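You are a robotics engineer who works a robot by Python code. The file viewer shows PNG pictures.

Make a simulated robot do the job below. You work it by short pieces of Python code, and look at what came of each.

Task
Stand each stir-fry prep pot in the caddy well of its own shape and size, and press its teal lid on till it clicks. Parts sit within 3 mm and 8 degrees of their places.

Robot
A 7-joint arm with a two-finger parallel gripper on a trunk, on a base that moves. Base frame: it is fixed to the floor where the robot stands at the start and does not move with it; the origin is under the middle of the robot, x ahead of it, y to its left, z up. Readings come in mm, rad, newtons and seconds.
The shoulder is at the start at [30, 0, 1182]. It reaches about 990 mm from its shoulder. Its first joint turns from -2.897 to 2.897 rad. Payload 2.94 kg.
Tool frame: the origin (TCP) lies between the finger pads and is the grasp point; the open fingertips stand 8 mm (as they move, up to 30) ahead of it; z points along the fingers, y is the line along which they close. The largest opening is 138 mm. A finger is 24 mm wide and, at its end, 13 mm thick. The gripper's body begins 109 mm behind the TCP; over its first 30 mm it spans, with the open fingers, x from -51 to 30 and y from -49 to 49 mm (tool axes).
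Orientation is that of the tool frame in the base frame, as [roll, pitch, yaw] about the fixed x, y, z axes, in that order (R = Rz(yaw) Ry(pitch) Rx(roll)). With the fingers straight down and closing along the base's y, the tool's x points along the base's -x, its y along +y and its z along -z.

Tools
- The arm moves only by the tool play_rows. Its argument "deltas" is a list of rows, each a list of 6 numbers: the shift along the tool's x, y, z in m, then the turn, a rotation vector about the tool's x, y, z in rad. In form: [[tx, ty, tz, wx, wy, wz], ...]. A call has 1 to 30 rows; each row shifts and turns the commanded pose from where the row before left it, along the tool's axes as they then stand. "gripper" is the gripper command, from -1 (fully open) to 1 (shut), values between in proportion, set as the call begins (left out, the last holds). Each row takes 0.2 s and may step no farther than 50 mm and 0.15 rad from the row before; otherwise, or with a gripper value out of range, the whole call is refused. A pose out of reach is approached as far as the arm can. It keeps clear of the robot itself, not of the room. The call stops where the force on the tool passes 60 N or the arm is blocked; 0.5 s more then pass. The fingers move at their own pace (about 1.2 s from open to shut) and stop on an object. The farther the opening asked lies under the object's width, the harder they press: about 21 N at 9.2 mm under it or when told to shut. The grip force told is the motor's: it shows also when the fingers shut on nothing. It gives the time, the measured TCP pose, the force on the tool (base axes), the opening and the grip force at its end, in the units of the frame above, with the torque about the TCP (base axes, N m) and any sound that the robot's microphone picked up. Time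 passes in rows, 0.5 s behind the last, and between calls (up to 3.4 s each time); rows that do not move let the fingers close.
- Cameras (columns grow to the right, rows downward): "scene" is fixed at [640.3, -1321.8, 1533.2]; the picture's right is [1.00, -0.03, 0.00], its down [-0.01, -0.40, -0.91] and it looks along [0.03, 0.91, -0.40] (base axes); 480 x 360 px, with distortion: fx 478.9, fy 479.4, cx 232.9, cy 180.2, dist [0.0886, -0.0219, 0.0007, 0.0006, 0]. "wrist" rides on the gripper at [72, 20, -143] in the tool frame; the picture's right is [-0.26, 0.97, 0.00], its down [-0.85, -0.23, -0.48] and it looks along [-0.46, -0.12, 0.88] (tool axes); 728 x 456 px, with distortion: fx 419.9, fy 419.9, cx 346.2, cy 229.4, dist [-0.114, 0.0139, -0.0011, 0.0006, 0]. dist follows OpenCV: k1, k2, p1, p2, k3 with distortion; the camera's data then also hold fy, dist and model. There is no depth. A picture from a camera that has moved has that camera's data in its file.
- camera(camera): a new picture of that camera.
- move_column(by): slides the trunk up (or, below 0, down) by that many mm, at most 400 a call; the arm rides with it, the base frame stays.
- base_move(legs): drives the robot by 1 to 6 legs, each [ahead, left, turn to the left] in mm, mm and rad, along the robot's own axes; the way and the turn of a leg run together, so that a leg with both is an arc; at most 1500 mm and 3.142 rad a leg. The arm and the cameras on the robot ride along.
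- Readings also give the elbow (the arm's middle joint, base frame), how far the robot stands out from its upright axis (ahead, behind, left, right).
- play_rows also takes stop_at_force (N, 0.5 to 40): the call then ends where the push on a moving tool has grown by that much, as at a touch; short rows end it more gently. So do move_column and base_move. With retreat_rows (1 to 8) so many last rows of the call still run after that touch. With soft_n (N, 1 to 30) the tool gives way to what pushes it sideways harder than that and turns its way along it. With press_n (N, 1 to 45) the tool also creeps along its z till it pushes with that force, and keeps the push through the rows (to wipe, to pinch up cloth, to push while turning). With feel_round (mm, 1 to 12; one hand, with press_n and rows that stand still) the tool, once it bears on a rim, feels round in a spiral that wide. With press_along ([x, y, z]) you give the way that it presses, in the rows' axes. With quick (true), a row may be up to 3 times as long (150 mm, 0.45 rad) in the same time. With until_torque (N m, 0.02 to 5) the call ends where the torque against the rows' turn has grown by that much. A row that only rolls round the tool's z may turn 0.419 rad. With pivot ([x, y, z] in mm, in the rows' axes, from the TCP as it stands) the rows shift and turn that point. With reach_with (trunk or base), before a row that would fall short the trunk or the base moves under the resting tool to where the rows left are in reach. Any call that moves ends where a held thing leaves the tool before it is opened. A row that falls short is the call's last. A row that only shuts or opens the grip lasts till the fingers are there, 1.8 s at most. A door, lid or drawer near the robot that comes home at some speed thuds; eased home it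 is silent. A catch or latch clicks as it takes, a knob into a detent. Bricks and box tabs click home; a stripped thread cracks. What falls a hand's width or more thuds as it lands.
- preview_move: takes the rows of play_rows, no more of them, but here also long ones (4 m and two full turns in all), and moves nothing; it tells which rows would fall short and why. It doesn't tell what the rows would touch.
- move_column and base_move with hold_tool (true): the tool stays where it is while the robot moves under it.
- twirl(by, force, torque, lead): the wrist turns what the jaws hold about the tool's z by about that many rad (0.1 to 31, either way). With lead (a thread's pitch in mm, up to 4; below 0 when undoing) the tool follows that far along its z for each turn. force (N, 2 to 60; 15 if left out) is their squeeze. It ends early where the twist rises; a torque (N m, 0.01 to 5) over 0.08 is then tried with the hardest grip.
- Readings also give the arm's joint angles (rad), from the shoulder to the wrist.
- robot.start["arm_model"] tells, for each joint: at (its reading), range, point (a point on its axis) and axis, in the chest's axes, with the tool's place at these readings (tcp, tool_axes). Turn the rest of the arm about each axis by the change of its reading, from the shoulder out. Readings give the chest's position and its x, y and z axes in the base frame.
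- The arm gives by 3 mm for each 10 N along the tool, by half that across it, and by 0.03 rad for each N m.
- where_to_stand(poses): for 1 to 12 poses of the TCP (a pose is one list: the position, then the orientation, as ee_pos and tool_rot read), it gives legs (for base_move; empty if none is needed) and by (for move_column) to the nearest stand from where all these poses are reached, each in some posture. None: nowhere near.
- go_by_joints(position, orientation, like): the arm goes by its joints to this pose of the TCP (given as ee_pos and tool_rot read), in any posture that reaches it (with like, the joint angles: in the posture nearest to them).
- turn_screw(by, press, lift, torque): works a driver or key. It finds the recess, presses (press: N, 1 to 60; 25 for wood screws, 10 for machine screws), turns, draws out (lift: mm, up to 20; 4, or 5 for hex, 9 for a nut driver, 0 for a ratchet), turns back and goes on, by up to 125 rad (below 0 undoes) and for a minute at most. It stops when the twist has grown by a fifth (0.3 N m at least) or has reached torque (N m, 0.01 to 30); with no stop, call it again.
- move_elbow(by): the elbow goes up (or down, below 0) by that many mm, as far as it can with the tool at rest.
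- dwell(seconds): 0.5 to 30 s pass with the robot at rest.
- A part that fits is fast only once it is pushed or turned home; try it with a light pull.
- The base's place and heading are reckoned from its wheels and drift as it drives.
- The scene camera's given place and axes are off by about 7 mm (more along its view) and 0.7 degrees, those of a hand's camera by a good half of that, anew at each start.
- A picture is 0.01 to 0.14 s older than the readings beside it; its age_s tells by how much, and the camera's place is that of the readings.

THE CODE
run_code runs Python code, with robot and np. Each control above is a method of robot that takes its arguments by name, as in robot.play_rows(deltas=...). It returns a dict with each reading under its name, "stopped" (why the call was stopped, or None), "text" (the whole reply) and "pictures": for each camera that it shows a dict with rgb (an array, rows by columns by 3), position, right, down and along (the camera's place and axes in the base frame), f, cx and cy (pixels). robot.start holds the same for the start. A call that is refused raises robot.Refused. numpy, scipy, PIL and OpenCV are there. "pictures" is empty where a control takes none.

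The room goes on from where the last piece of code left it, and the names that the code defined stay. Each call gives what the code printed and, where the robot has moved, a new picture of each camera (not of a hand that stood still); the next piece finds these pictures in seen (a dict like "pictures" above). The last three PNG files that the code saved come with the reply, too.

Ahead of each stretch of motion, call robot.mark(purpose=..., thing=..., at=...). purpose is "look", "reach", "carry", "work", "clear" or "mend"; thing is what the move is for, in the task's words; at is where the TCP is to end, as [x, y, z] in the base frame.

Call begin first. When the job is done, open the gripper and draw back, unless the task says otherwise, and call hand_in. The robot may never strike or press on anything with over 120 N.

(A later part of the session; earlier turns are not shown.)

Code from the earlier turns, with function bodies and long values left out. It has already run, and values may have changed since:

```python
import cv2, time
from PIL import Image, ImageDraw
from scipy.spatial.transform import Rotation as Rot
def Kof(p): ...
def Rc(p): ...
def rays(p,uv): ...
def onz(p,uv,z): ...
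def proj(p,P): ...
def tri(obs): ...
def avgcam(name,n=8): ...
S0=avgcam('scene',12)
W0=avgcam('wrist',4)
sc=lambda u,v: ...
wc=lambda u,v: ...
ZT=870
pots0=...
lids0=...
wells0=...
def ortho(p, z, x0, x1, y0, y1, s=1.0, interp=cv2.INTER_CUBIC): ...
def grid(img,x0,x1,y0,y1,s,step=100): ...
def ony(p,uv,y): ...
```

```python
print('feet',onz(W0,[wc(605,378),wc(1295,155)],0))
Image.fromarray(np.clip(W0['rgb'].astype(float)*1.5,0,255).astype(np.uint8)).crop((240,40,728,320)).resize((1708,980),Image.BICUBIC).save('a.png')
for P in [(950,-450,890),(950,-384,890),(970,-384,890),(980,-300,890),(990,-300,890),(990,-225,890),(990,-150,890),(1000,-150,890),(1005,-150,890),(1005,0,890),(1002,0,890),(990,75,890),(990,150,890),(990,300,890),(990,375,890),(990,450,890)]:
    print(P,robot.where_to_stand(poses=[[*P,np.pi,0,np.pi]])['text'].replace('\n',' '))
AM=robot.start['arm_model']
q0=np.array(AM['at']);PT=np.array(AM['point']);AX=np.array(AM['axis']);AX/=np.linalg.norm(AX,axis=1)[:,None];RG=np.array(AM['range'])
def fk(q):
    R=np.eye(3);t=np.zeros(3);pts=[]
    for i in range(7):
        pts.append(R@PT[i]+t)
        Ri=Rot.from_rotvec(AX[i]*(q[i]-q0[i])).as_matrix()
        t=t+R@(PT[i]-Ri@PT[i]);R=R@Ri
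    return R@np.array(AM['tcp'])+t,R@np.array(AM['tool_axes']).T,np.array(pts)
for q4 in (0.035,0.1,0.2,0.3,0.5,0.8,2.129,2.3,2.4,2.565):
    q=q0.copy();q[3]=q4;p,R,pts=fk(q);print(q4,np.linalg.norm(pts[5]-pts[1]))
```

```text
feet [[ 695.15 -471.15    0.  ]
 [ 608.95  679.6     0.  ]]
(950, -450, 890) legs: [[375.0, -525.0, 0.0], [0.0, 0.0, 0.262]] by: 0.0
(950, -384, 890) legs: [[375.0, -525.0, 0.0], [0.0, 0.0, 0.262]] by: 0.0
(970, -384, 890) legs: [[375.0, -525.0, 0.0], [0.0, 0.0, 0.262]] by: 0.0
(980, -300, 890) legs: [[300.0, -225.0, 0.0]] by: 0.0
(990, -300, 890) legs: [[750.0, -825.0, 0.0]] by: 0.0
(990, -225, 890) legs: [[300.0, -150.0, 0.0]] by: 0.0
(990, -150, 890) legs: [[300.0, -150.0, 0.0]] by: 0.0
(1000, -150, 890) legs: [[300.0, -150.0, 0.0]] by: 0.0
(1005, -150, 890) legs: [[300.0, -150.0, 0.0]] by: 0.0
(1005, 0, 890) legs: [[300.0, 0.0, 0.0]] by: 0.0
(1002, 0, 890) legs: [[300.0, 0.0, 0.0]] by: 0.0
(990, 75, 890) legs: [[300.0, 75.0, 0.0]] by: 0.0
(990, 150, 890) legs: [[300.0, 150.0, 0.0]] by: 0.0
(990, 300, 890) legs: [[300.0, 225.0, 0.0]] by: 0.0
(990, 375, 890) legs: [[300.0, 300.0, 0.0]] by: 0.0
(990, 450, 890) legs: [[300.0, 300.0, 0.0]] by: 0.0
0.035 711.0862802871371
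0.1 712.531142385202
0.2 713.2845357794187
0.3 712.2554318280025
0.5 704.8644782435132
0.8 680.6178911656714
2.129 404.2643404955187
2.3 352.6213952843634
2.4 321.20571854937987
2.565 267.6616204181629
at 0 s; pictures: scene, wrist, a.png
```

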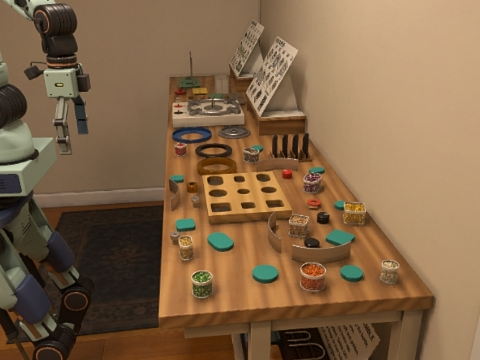

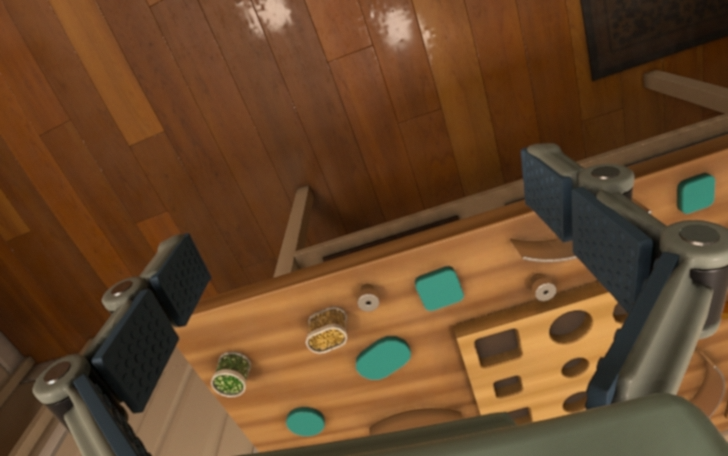

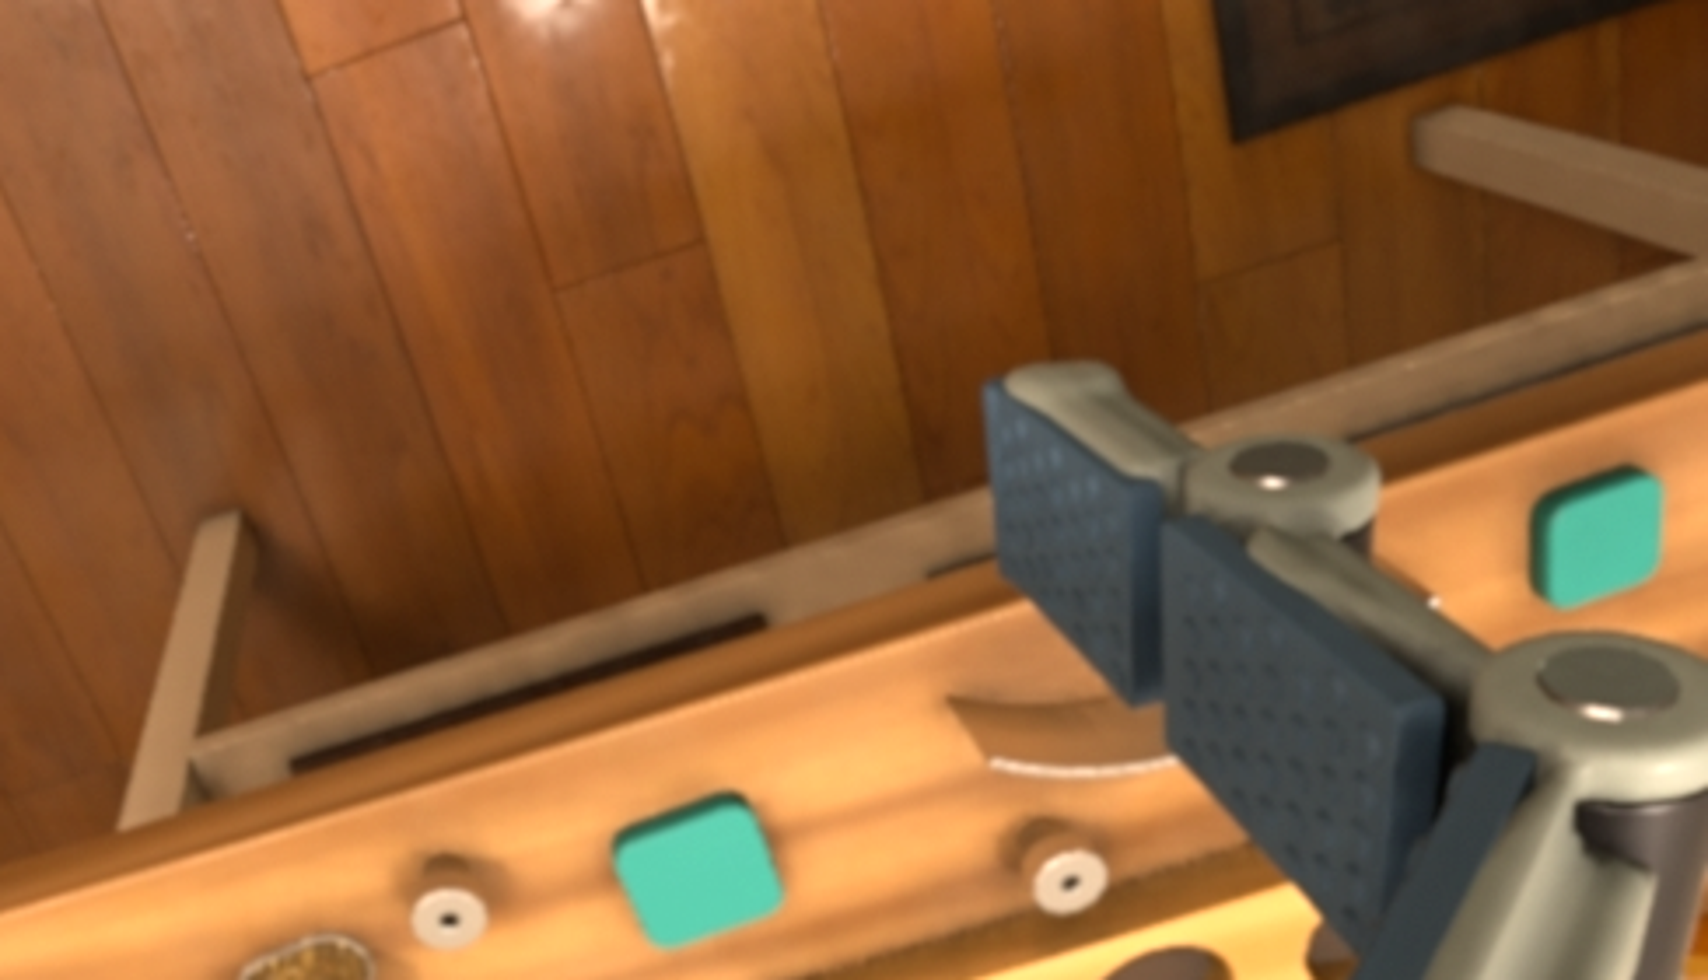

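```python
import pickle
ST={'r':robot.start}
def pose(r=None):
    r=r or ST['r']
    return np.array(r['ee_pos'],float),Rot.from_euler('xyz',r['tool_rot']).as_matrix()
def brief(r):
    print('t',r.get('clock'),'pos',r['ee_pos'],'rot',r['tool_rot'],'F',r['contact_force'],'M',r['moment'],'open',r['opening'],'ff',r['finger_force'],'q',r['joint angles'],'STOP',r['stopped'])
    known=('clock','ee_pos','tool_rot','contact_force','moment','opening','finger_force','joint angles','elbow','trunk travel','robot x','stands out','chest')
    for l in r['text'].split('\n'):
        if not l.startswith(known): print('   >>',l)
VIEWS=[]
def view(tag,n=3):
    rs=[robot.camera(camera='wrist') for i in range(n)]
    p=dict(rs[-1]['pictures']['wrist']);p['rgb']=np.mean([q['pictures']['wrist']['rgb'].astype(float) for q in rs],0).round().astype(np.uint8)
    r=rs[-1] if 'ee_pos' in rs[-1] else ST['r']
    p['tp'],p['tR']=pose(r);p['tag']=tag;p['open']=r['opening'];p['stand']=ST.get('stand',0)
    VIEWS.append(p);return p
print('edge by wrist',onz(W0,[wc(400,628),wc(1040,428)],870))
robot.mark(purpose='reach',thing='stir-fry prep pots (step up to the table)',at=[597,-264,1152])
r=robot.base_move(legs=[[315,-60,0]]);ST['r']=r;ST['stand']=1
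print(r['text'])
V=view('stand1');print(robot.camera(camera='wrist')['text'])
for p,(tp,tR) in ((W0,pose(robot.start)),(V,(V['tp'],V['tR']))):
    print(tR.T@(p['position']-tp),'\n',(tR.T@Rc(p)).T.round(4).tolist())
Image.fromarray(V['rgb']).resize((1456,912),Image.BICUBIC).save('a.png')
```

```text
edge by wrist [[ 499.78 -465.05  870.  ]
 [ 461.28  -48.81  870.  ]]
clock: 2.2
ee_pos: [595.9, -264.2, 1152.1]
tool_rot: [3.142, 0.0, 3.139]
contact_force: [0.2, 0.0, 0.1]
moment: [-0.01, -0.07, 0.0]
opening: 138.0
finger_force: 0.0
joint angles: [0.194, -0.124, -0.452, 2.129, -0.061, 1.126, -0.614]
elbow: [327.7, -71.5, 1544.9]
trunk travel left (down, up): [-402.0, 51.0]
robot x, y, heading: [314.8, -58.9, -0.0]
stands out: [333.0, 283.0, 283.0, 297.0]
chest position: [313.5, -59.7, 1180.4]
chest axes: [[1.0, -0.0018, 0.0004], [0.0018, 1.0, -0.0002], [-0.0004, 0.0002, 1.0]]
taken
[  74.53   18.72 -141.61] 
 [[-0.2617, 0.9652, 0.0003], [-0.8491, -0.23, -0.4756], [-0.4589, -0.1247, 0.8797]]
[  74.05   19.05 -142.61] 
 [[-0.2616, 0.9652, -0.0005], [-0.8487, -0.2303, -0.4761], [-0.4596, -0.1241, 0.8794]]
at 2 s; pictures: scene, wrist, a.png
```

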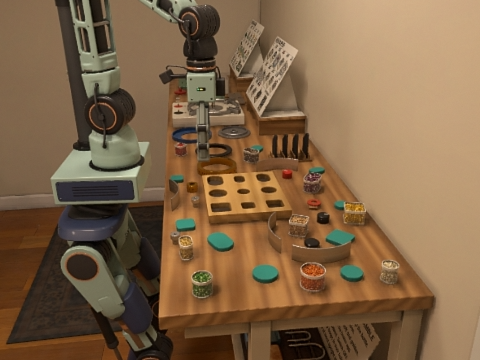

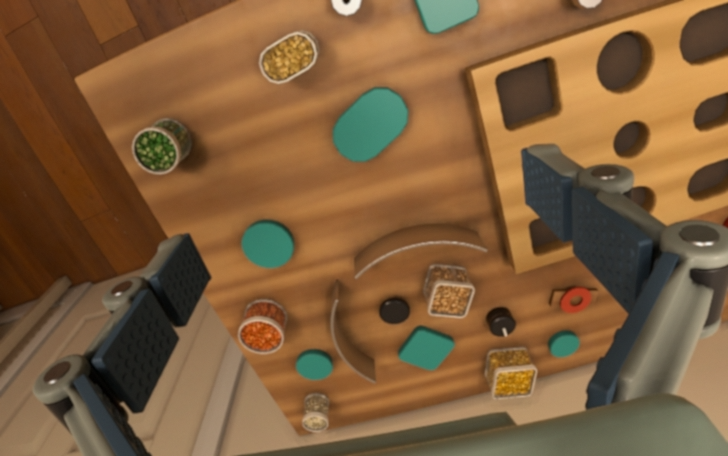

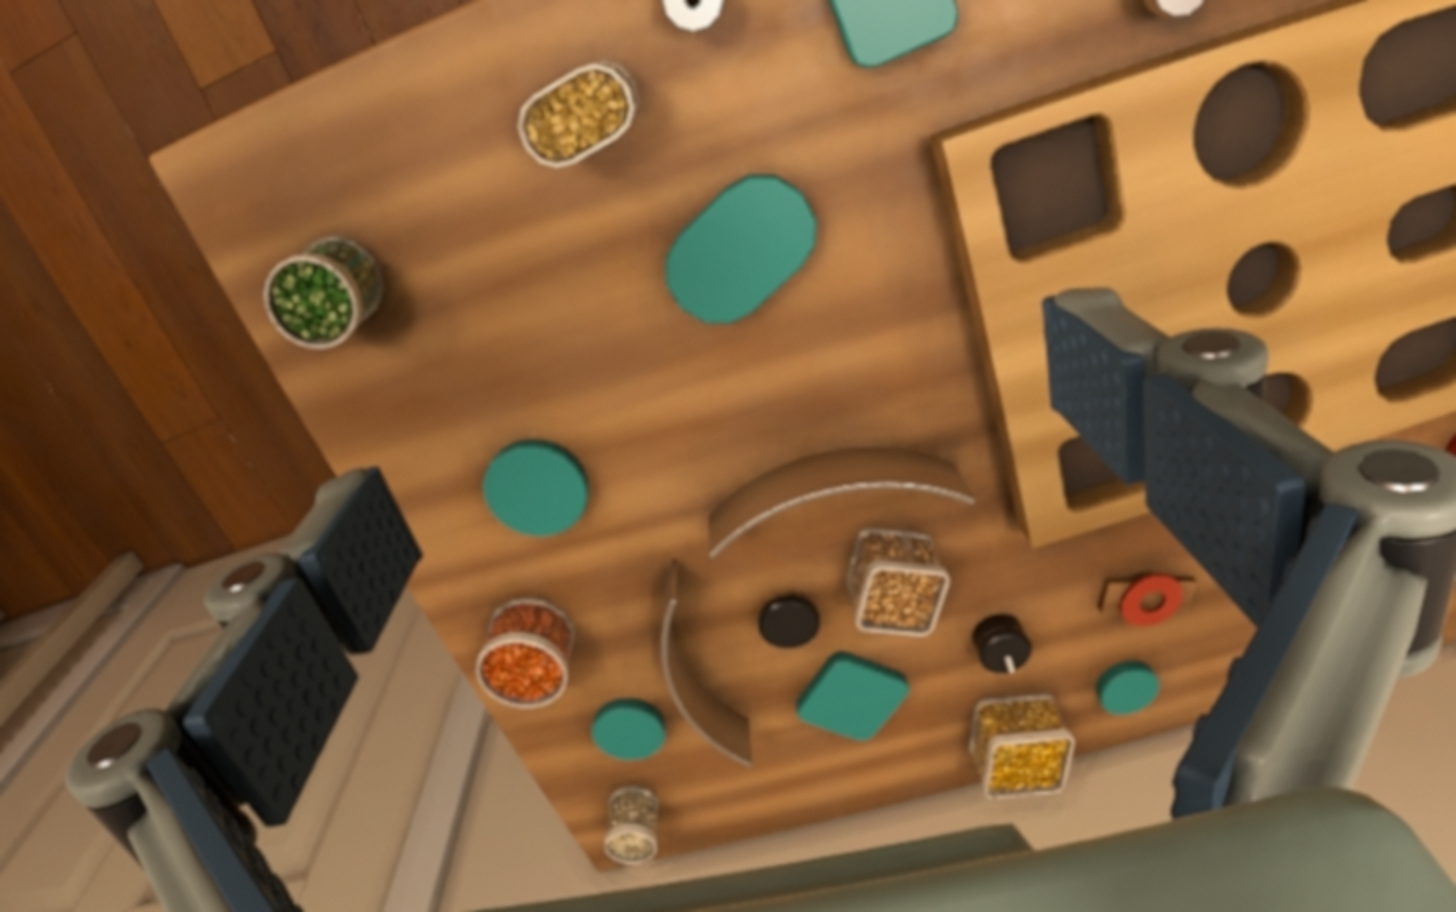

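```python
V1=V
for n,a,b in [('lid oL',(741,249),(767,719)),('lid rL',(535,489),(611,845)),('green top',(313,301),(457,766)),('yel top',(576,115),(653,678)),('caddy corner',(942,143),(913,677)),('table corner',(150,157),(352,640)),('well rL',(1250,123),(1142,654)),('well rS',(1263,278),(1150,734)),('well sL',(1057,187),(997,696)),('jet',(693,0),(737,605))]:
    print(n,*tri([(V1,wc(*a)),(W0,wc(*b))]))
grid(ortho(V1,870,480,1150,-560,250,2),480,1150,-560,250,2).save('a.png')
Image.fromarray(V1['rgb']).crop((110,10,430,190)).resize((1600,900),Image.BICUBIC).save('b.png')
Image.fromarray(V1['rgb']).crop((220,230,600,445)).resize((1520,860),Image.BICUBIC).save('c.png')
```

```text
lid oL [ 629.95 -249.12  880.98] [0.5739273095927305, 0.41856851658880523]
lid rL [ 732.96 -395.54  880.72] [0.9364250118455584, 0.6968161624512762]
green top [ 589.76 -453.18  911.74] [0.525266676308986, 0.38064499622339193]
yel top [ 545.63 -303.25  912.4 ] [0.44870429776241333, 0.31884383134391564]
caddy corner [ 600.84 -148.9   899.26] [0.27420810243396576, 0.19700977343113282]
table corner [ 503.26 -513.43  871.4 ] [10.521695632535586, 7.875830616331506]
well rL [625.34  -2.6  899.02] [0.6015988919937916, 0.43898376862737837]
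well rS [704.85   5.37 898.18] [0.21226255621229828, 0.1560003883326037]
well sL [633.97 -97.83 898.65] [0.5503960270321959, 0.3977411986610926]
jet [ 514.91 -242.65  898.97] [0.3682040684972701, 0.2640942306901208]
at 2 s; pictures: a.png, b.png, c.png
```

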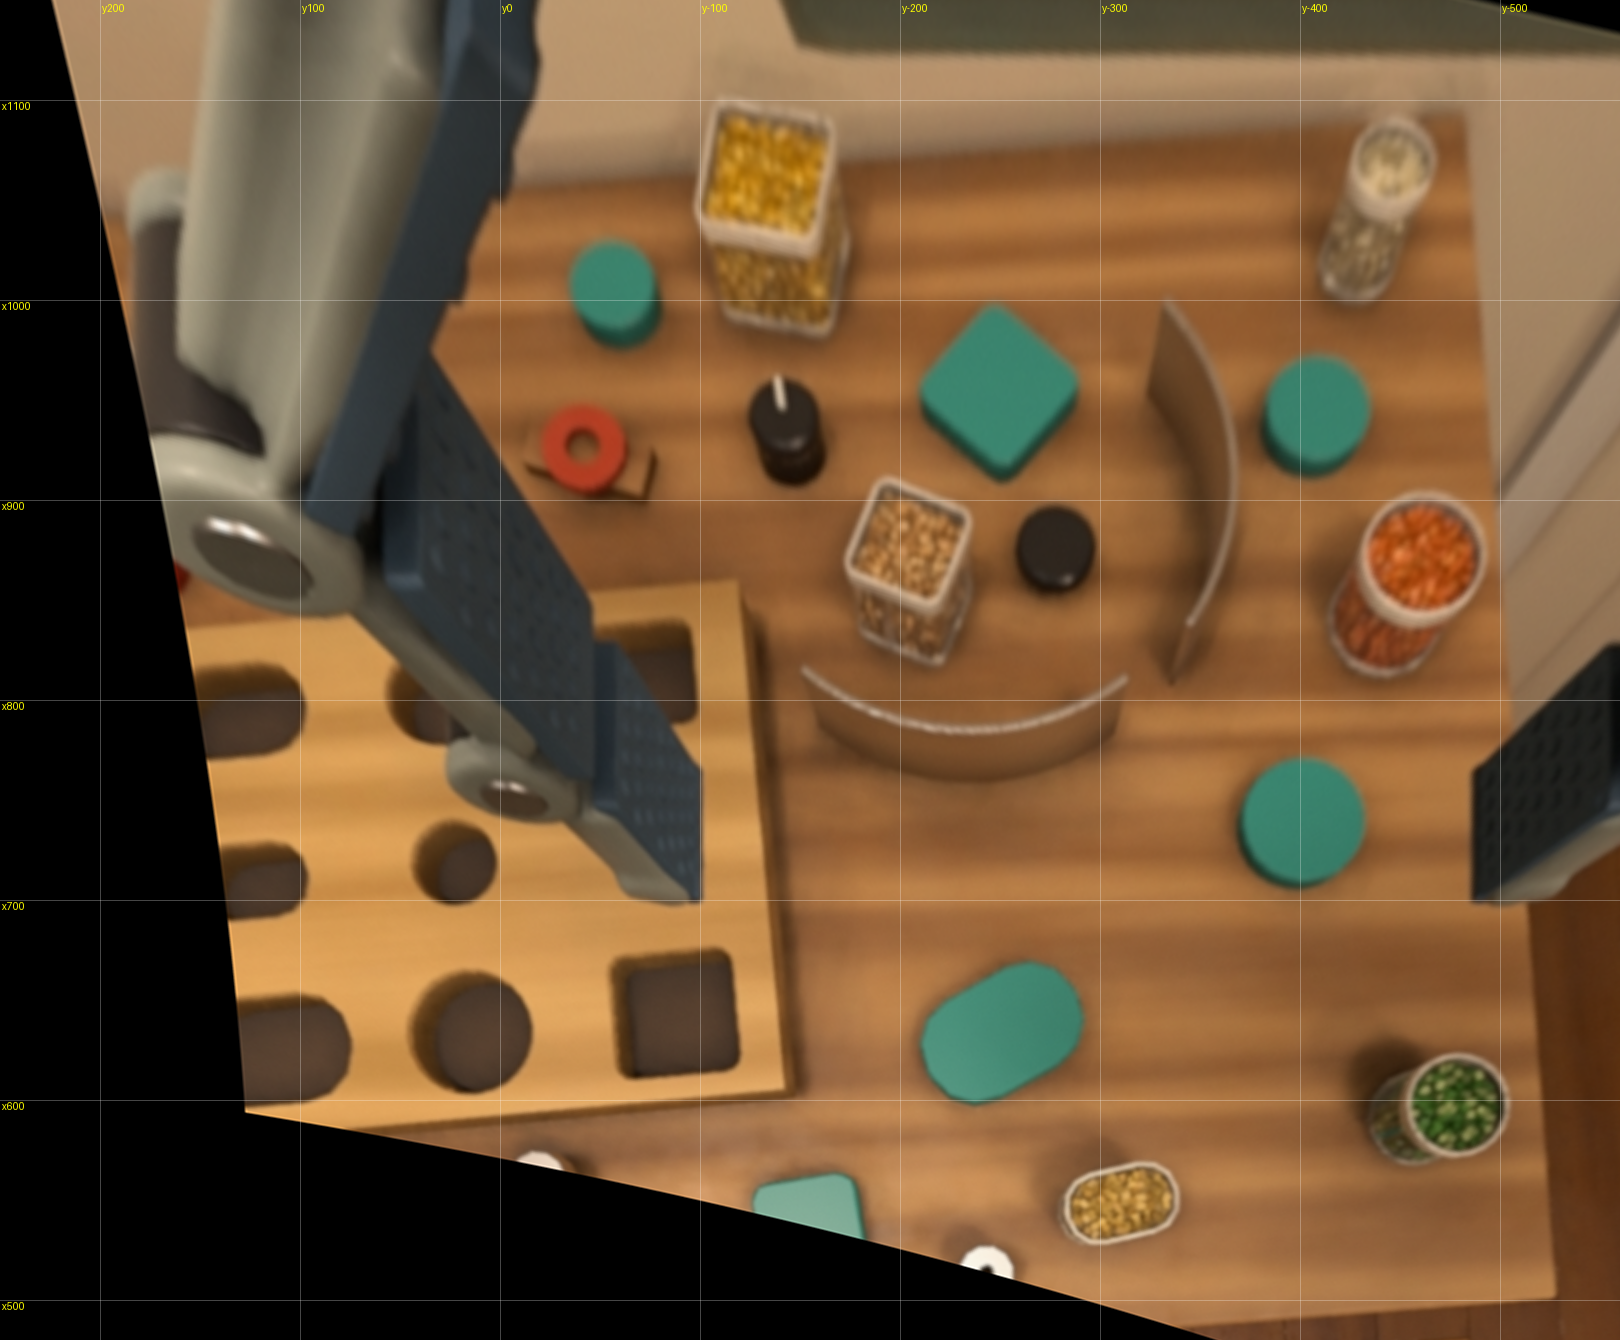

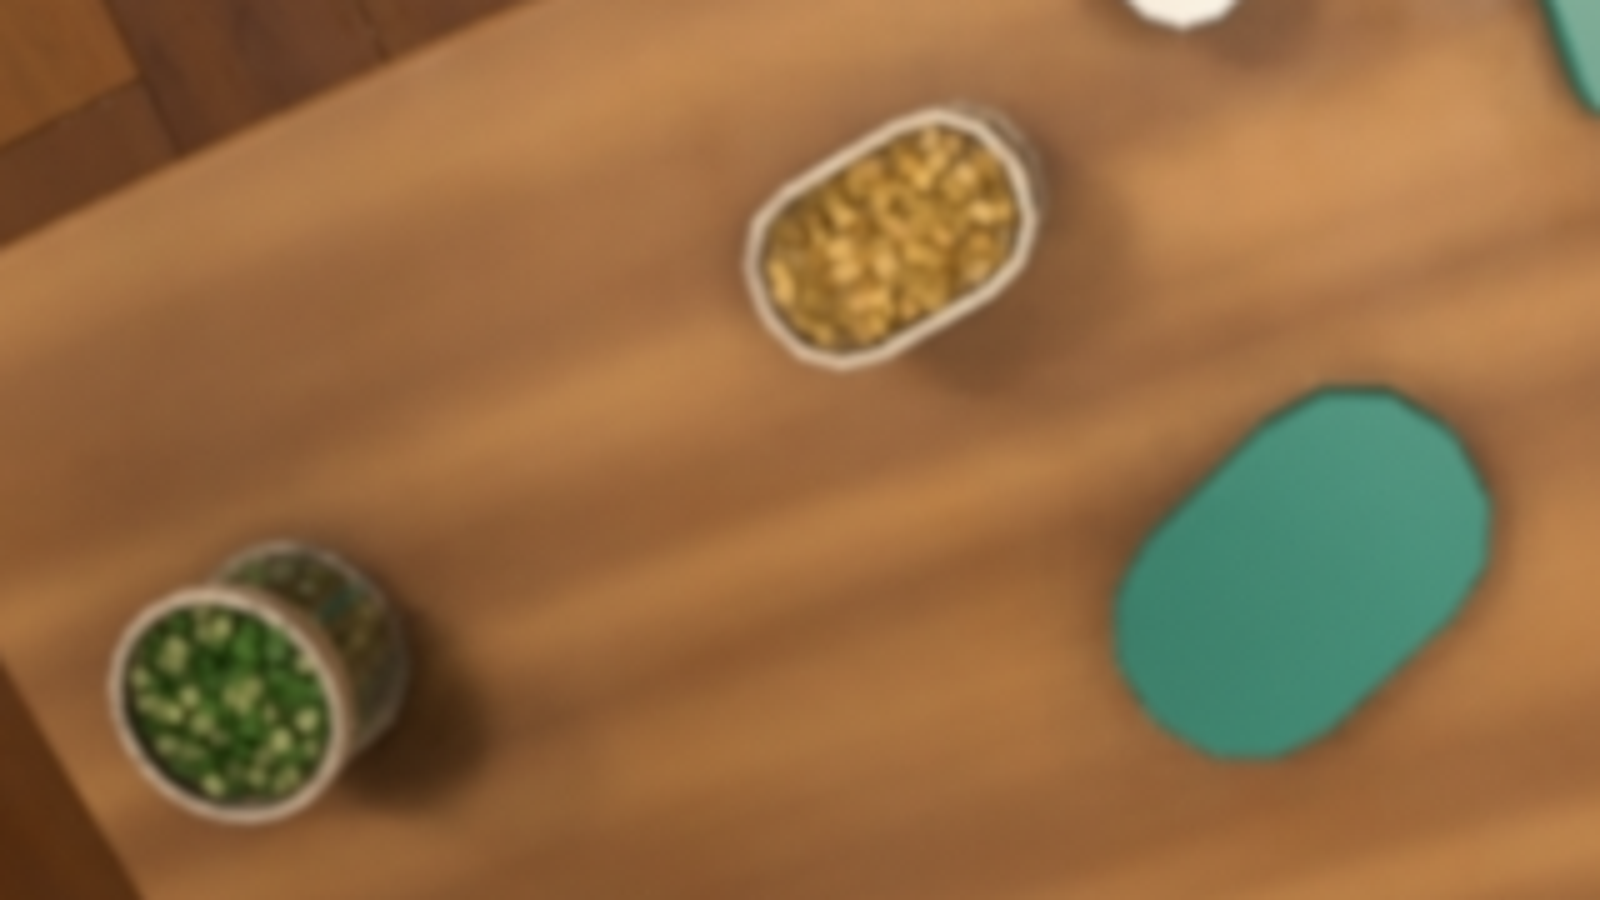

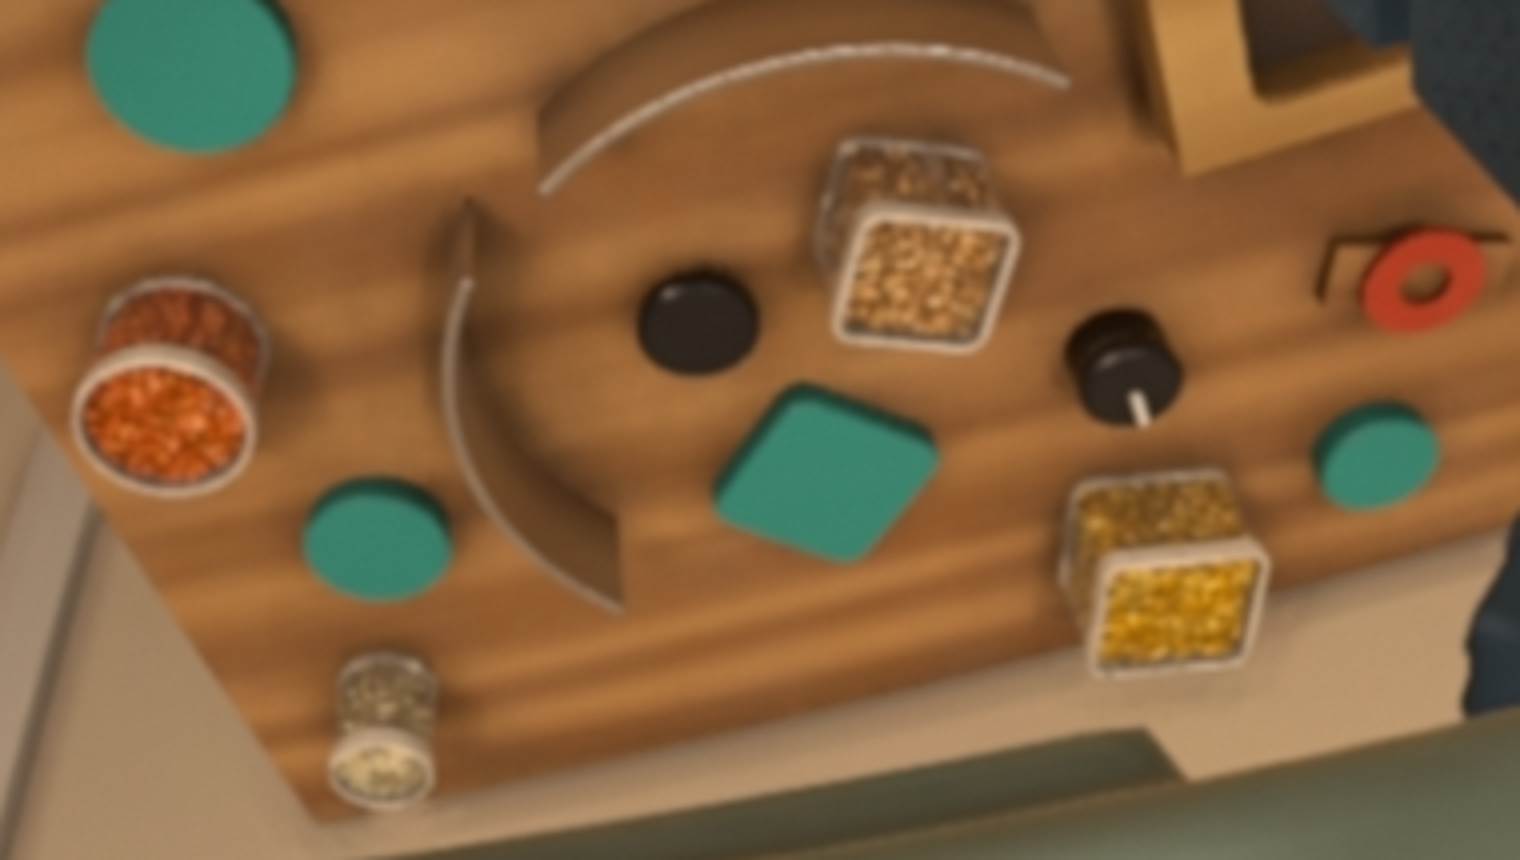

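```python
from scipy.spatial.transform import Slerp
from scipy.ndimage import gaussian_filter1d, map_coordinates
def Rtool(yaw,tilt=0.):
    # yaw: heading of the tool's -x (away from the camera); tilt>0: fingers lean out that way
    return (Rot.from_euler('z',yaw)*Rot.from_euler('y',-tilt)).as_matrix()@np.diag([-1.,1,-1])
def gcmd(w): return float(np.clip(1-w/69.,-1,1))
def plan(wps,R1=None,vmax=42.,amax=16.,blend=30.,rspan=(0,1),start=None,wmax=0.135,minrows=1):
    p0,R0=start or pose()
    if R1 is None: R1=R0
    P=[p0]+[np.array(w,float) for w in wps]
    pts=[P[0]]
    for i in range(1,len(P)-1):
        a,b,c=P[i-1],P[i],P[i+1];la=np.linalg.norm(b-a);lc=np.linalg.norm(c-b)
        ba=min(blend,la*(0.9 if i==1 else .5));bc=min(blend,lc*(0.9 if i==len(P)-2 else .5))
        s=b+(a-b)/max(la,1e-6)*ba;e=b+(c-b)/max(lc,1e-6)*bc
        for t in np.linspace(0,1,12): pts.append((1-t)**2*s+2*t*(1-t)*b+t*t*e)
    pts.append(P[-1]);pts=np.array(pts)
    s=np.r_[0,np.cumsum(np.linalg.norm(np.diff(pts,axis=0),axis=1)+1e-9)];L=s[-1]
    rv=Rot.from_matrix(R1@R0.T).as_rotvec();ang=np.linalg.norm(rv)
    for n in range(minrows,200):
        k=np.arange(n);ramp=vmax/amax
        v=np.minimum(np.minimum((k+.7)/ramp,(n-k-.3)/ramp),1.);u=np.r_[0,np.cumsum(v)]/v.sum()
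        w=np.clip((u-rspan[0])/(rspan[1]-rspan[0]),0,1)
        if L<=v.sum()*vmax and ang*np.diff(w).max()<=wmax: break
    poses=[(np.array([np.interp(ui*L,s,pts[:,j]) for j in range(3)]),Rot.from_rotvec(rv*wi).as_matrix()@R0) for ui,wi in zip(u,w)]
    rows=[]
    for (a,Ra),(b,Rb) in zip(poses[:-1],poses[1:]):
        rows.append([*(Ra.T@(b-a)/1000),*Rot.from_matrix(Ra.T@Rb).as_rotvec()])
    return [[float(x) for x in r] for r in rows]
def play(rows,w=None,**kw):
    if w is not None: kw['gripper']=gcmd(w)
    for i in range(0,len(rows),30):
        r=robot.play_rows(deltas=rows[i:i+30],**kw);ST['r']=r
        if r['stopped']: break
    brief(r);return r
def prev(rows):
    t=robot.preview_move(deltas=rows[:30])['text'];print(len(rows),'rows:',t);return t
YC=0.098
rows=plan([(590,-453,1030),(590,-453,972)],Rtool(YC),blend=70)
prev(rows)
robot.mark(purpose='reach',thing='medium round prep pot (green)',at=[590,-453,972])
play(rows,w=72)
V2=view('green hover')
print(V2['tR'].T@(V2['position']-V2['tp']))
Image.fromarray(V2['rgb']).resize((1456,912),Image.BICUBIC).save('a.png')
```

```text
9 rows: every row is in reach
t 4.5 pos [591.1, -452.8, 970.2] rot [3.141, -0.004, -3.049] F [-0.1, 0.2, 0.2] M [-0.01, 0.03, 0.01] open 71.8 ff 0.2 q [0.621, 0.56, -0.485, 1.901, 0.361, 0.771, -1.401] STOP None
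   >> joints allow a turn about the tool's z of: [5.061, -2.793]
[  75.07   18.65 -142.29]
at 4 s; pictures: scene, wrist, a.png
```

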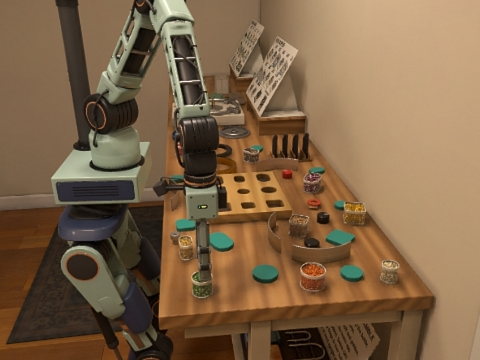

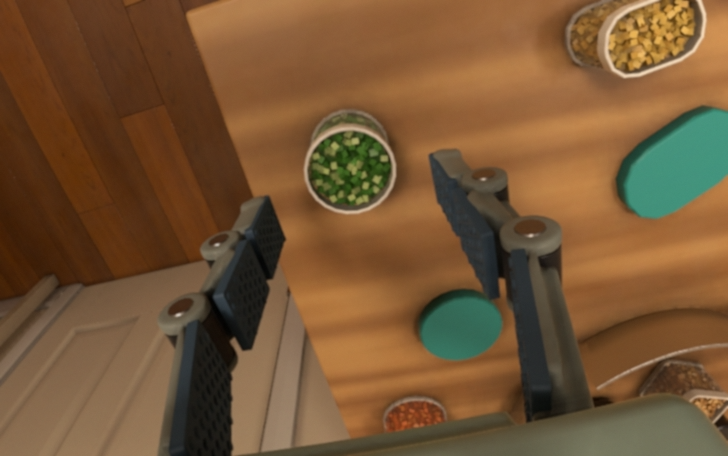

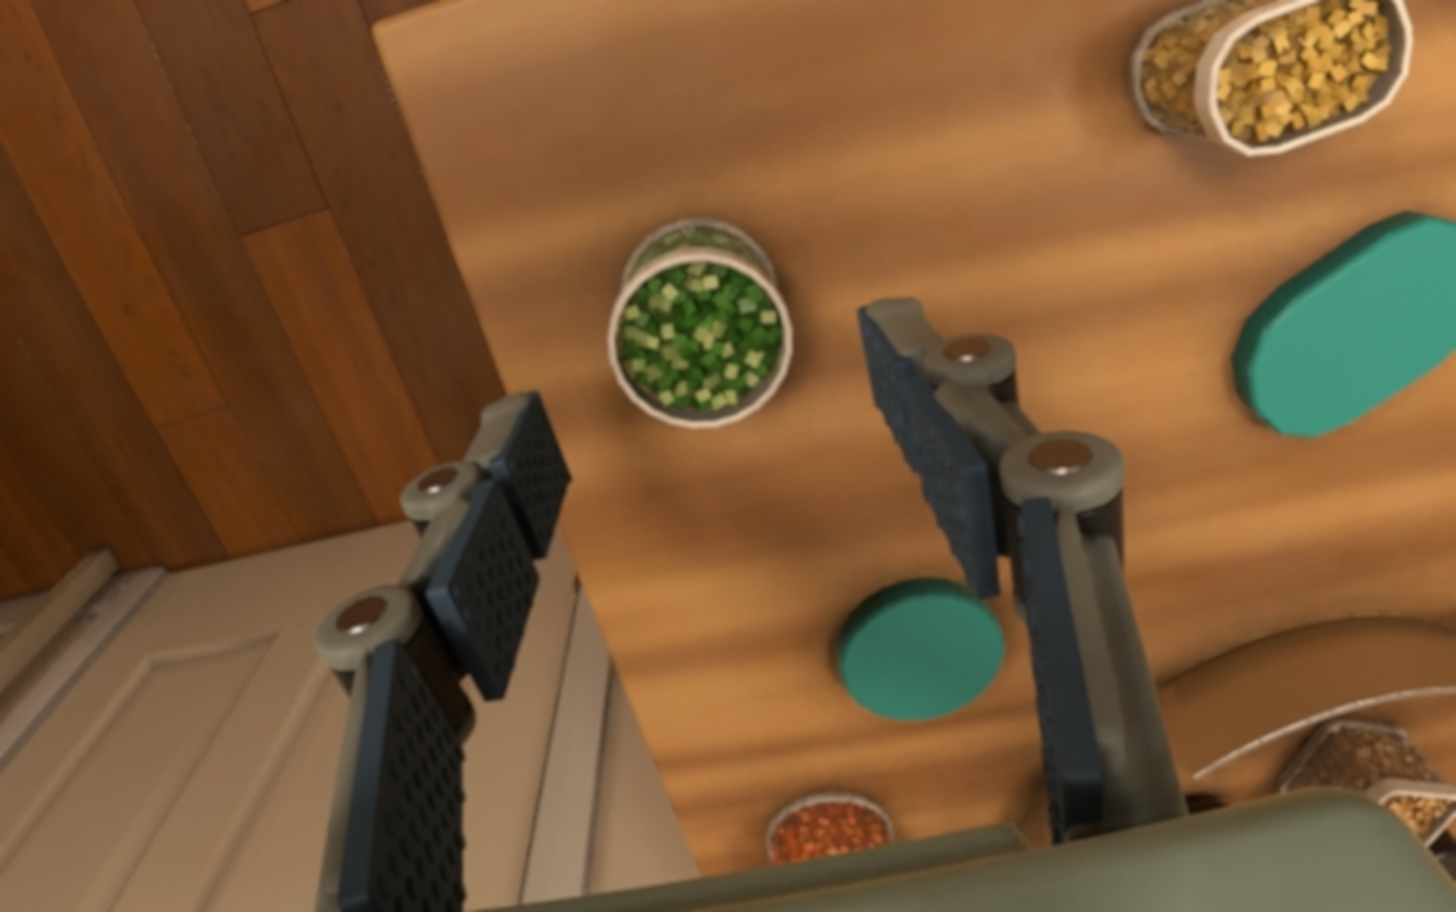

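```python
def crop(p,box,s,gam=1.0,pts=None,ticks=10):
    x0,y0,x1,y1=box
    a=p['rgb'].astype(float)/255;a=(a**gam*255).astype(np.uint8)
    im=Image.fromarray(a).crop(box).resize(((x1-x0)*s,(y1-y0)*s),Image.BICUBIC);d=ImageDraw.Draw(im)
    if ticks:
        for x in range((x0//ticks+1)*ticks,x1,ticks): X=(x-x0+.5)*s;d.line([(X,0),(X,6)],fill='yellow');d.text((X-8,7),str(x),fill='yellow')
        for y in range((y0//ticks+1)*ticks,y1,ticks): Y=(y-y0+.5)*s;d.line([(0,Y),(6,Y)],fill='yellow');d.text((8,Y-5),str(y),fill='yellow')
    for uv,col in (pts or []):
        for u,v in np.reshape(uv,(-1,2)):
            X=(u-x0+.5)*s;Y=(v-y0+.5)*s;d.ellipse([X-1.2,Y-1.2,X+1.2,Y+1.2],fill=col)
    return im
def sheet(ims,cols):
    w=max(i.width for i in ims);h=max(i.height for i in ims);rows=(len(ims)+cols-1)//cols
    S=Image.new('RGB',(w*cols,h*rows))
    for k,i in enumerate(ims): S.paste(i,((k%cols)*w,(k//cols)*h))
    return S
sheet([crop(V1,(140,225,230,335),7,.6),crop(V1,(505,135,595,245),7,.6),crop(V2,(220,185,310,295),7,.6),crop(V2,(410,135,500,245),7,.6)],2).save('a.png')
sheet([crop(V2,(290,95,410,225),7),crop(V2,(560,0,720,110),6)],2).save('b.png')
```

```text
at 4 s; pictures: a.png, b.png
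```

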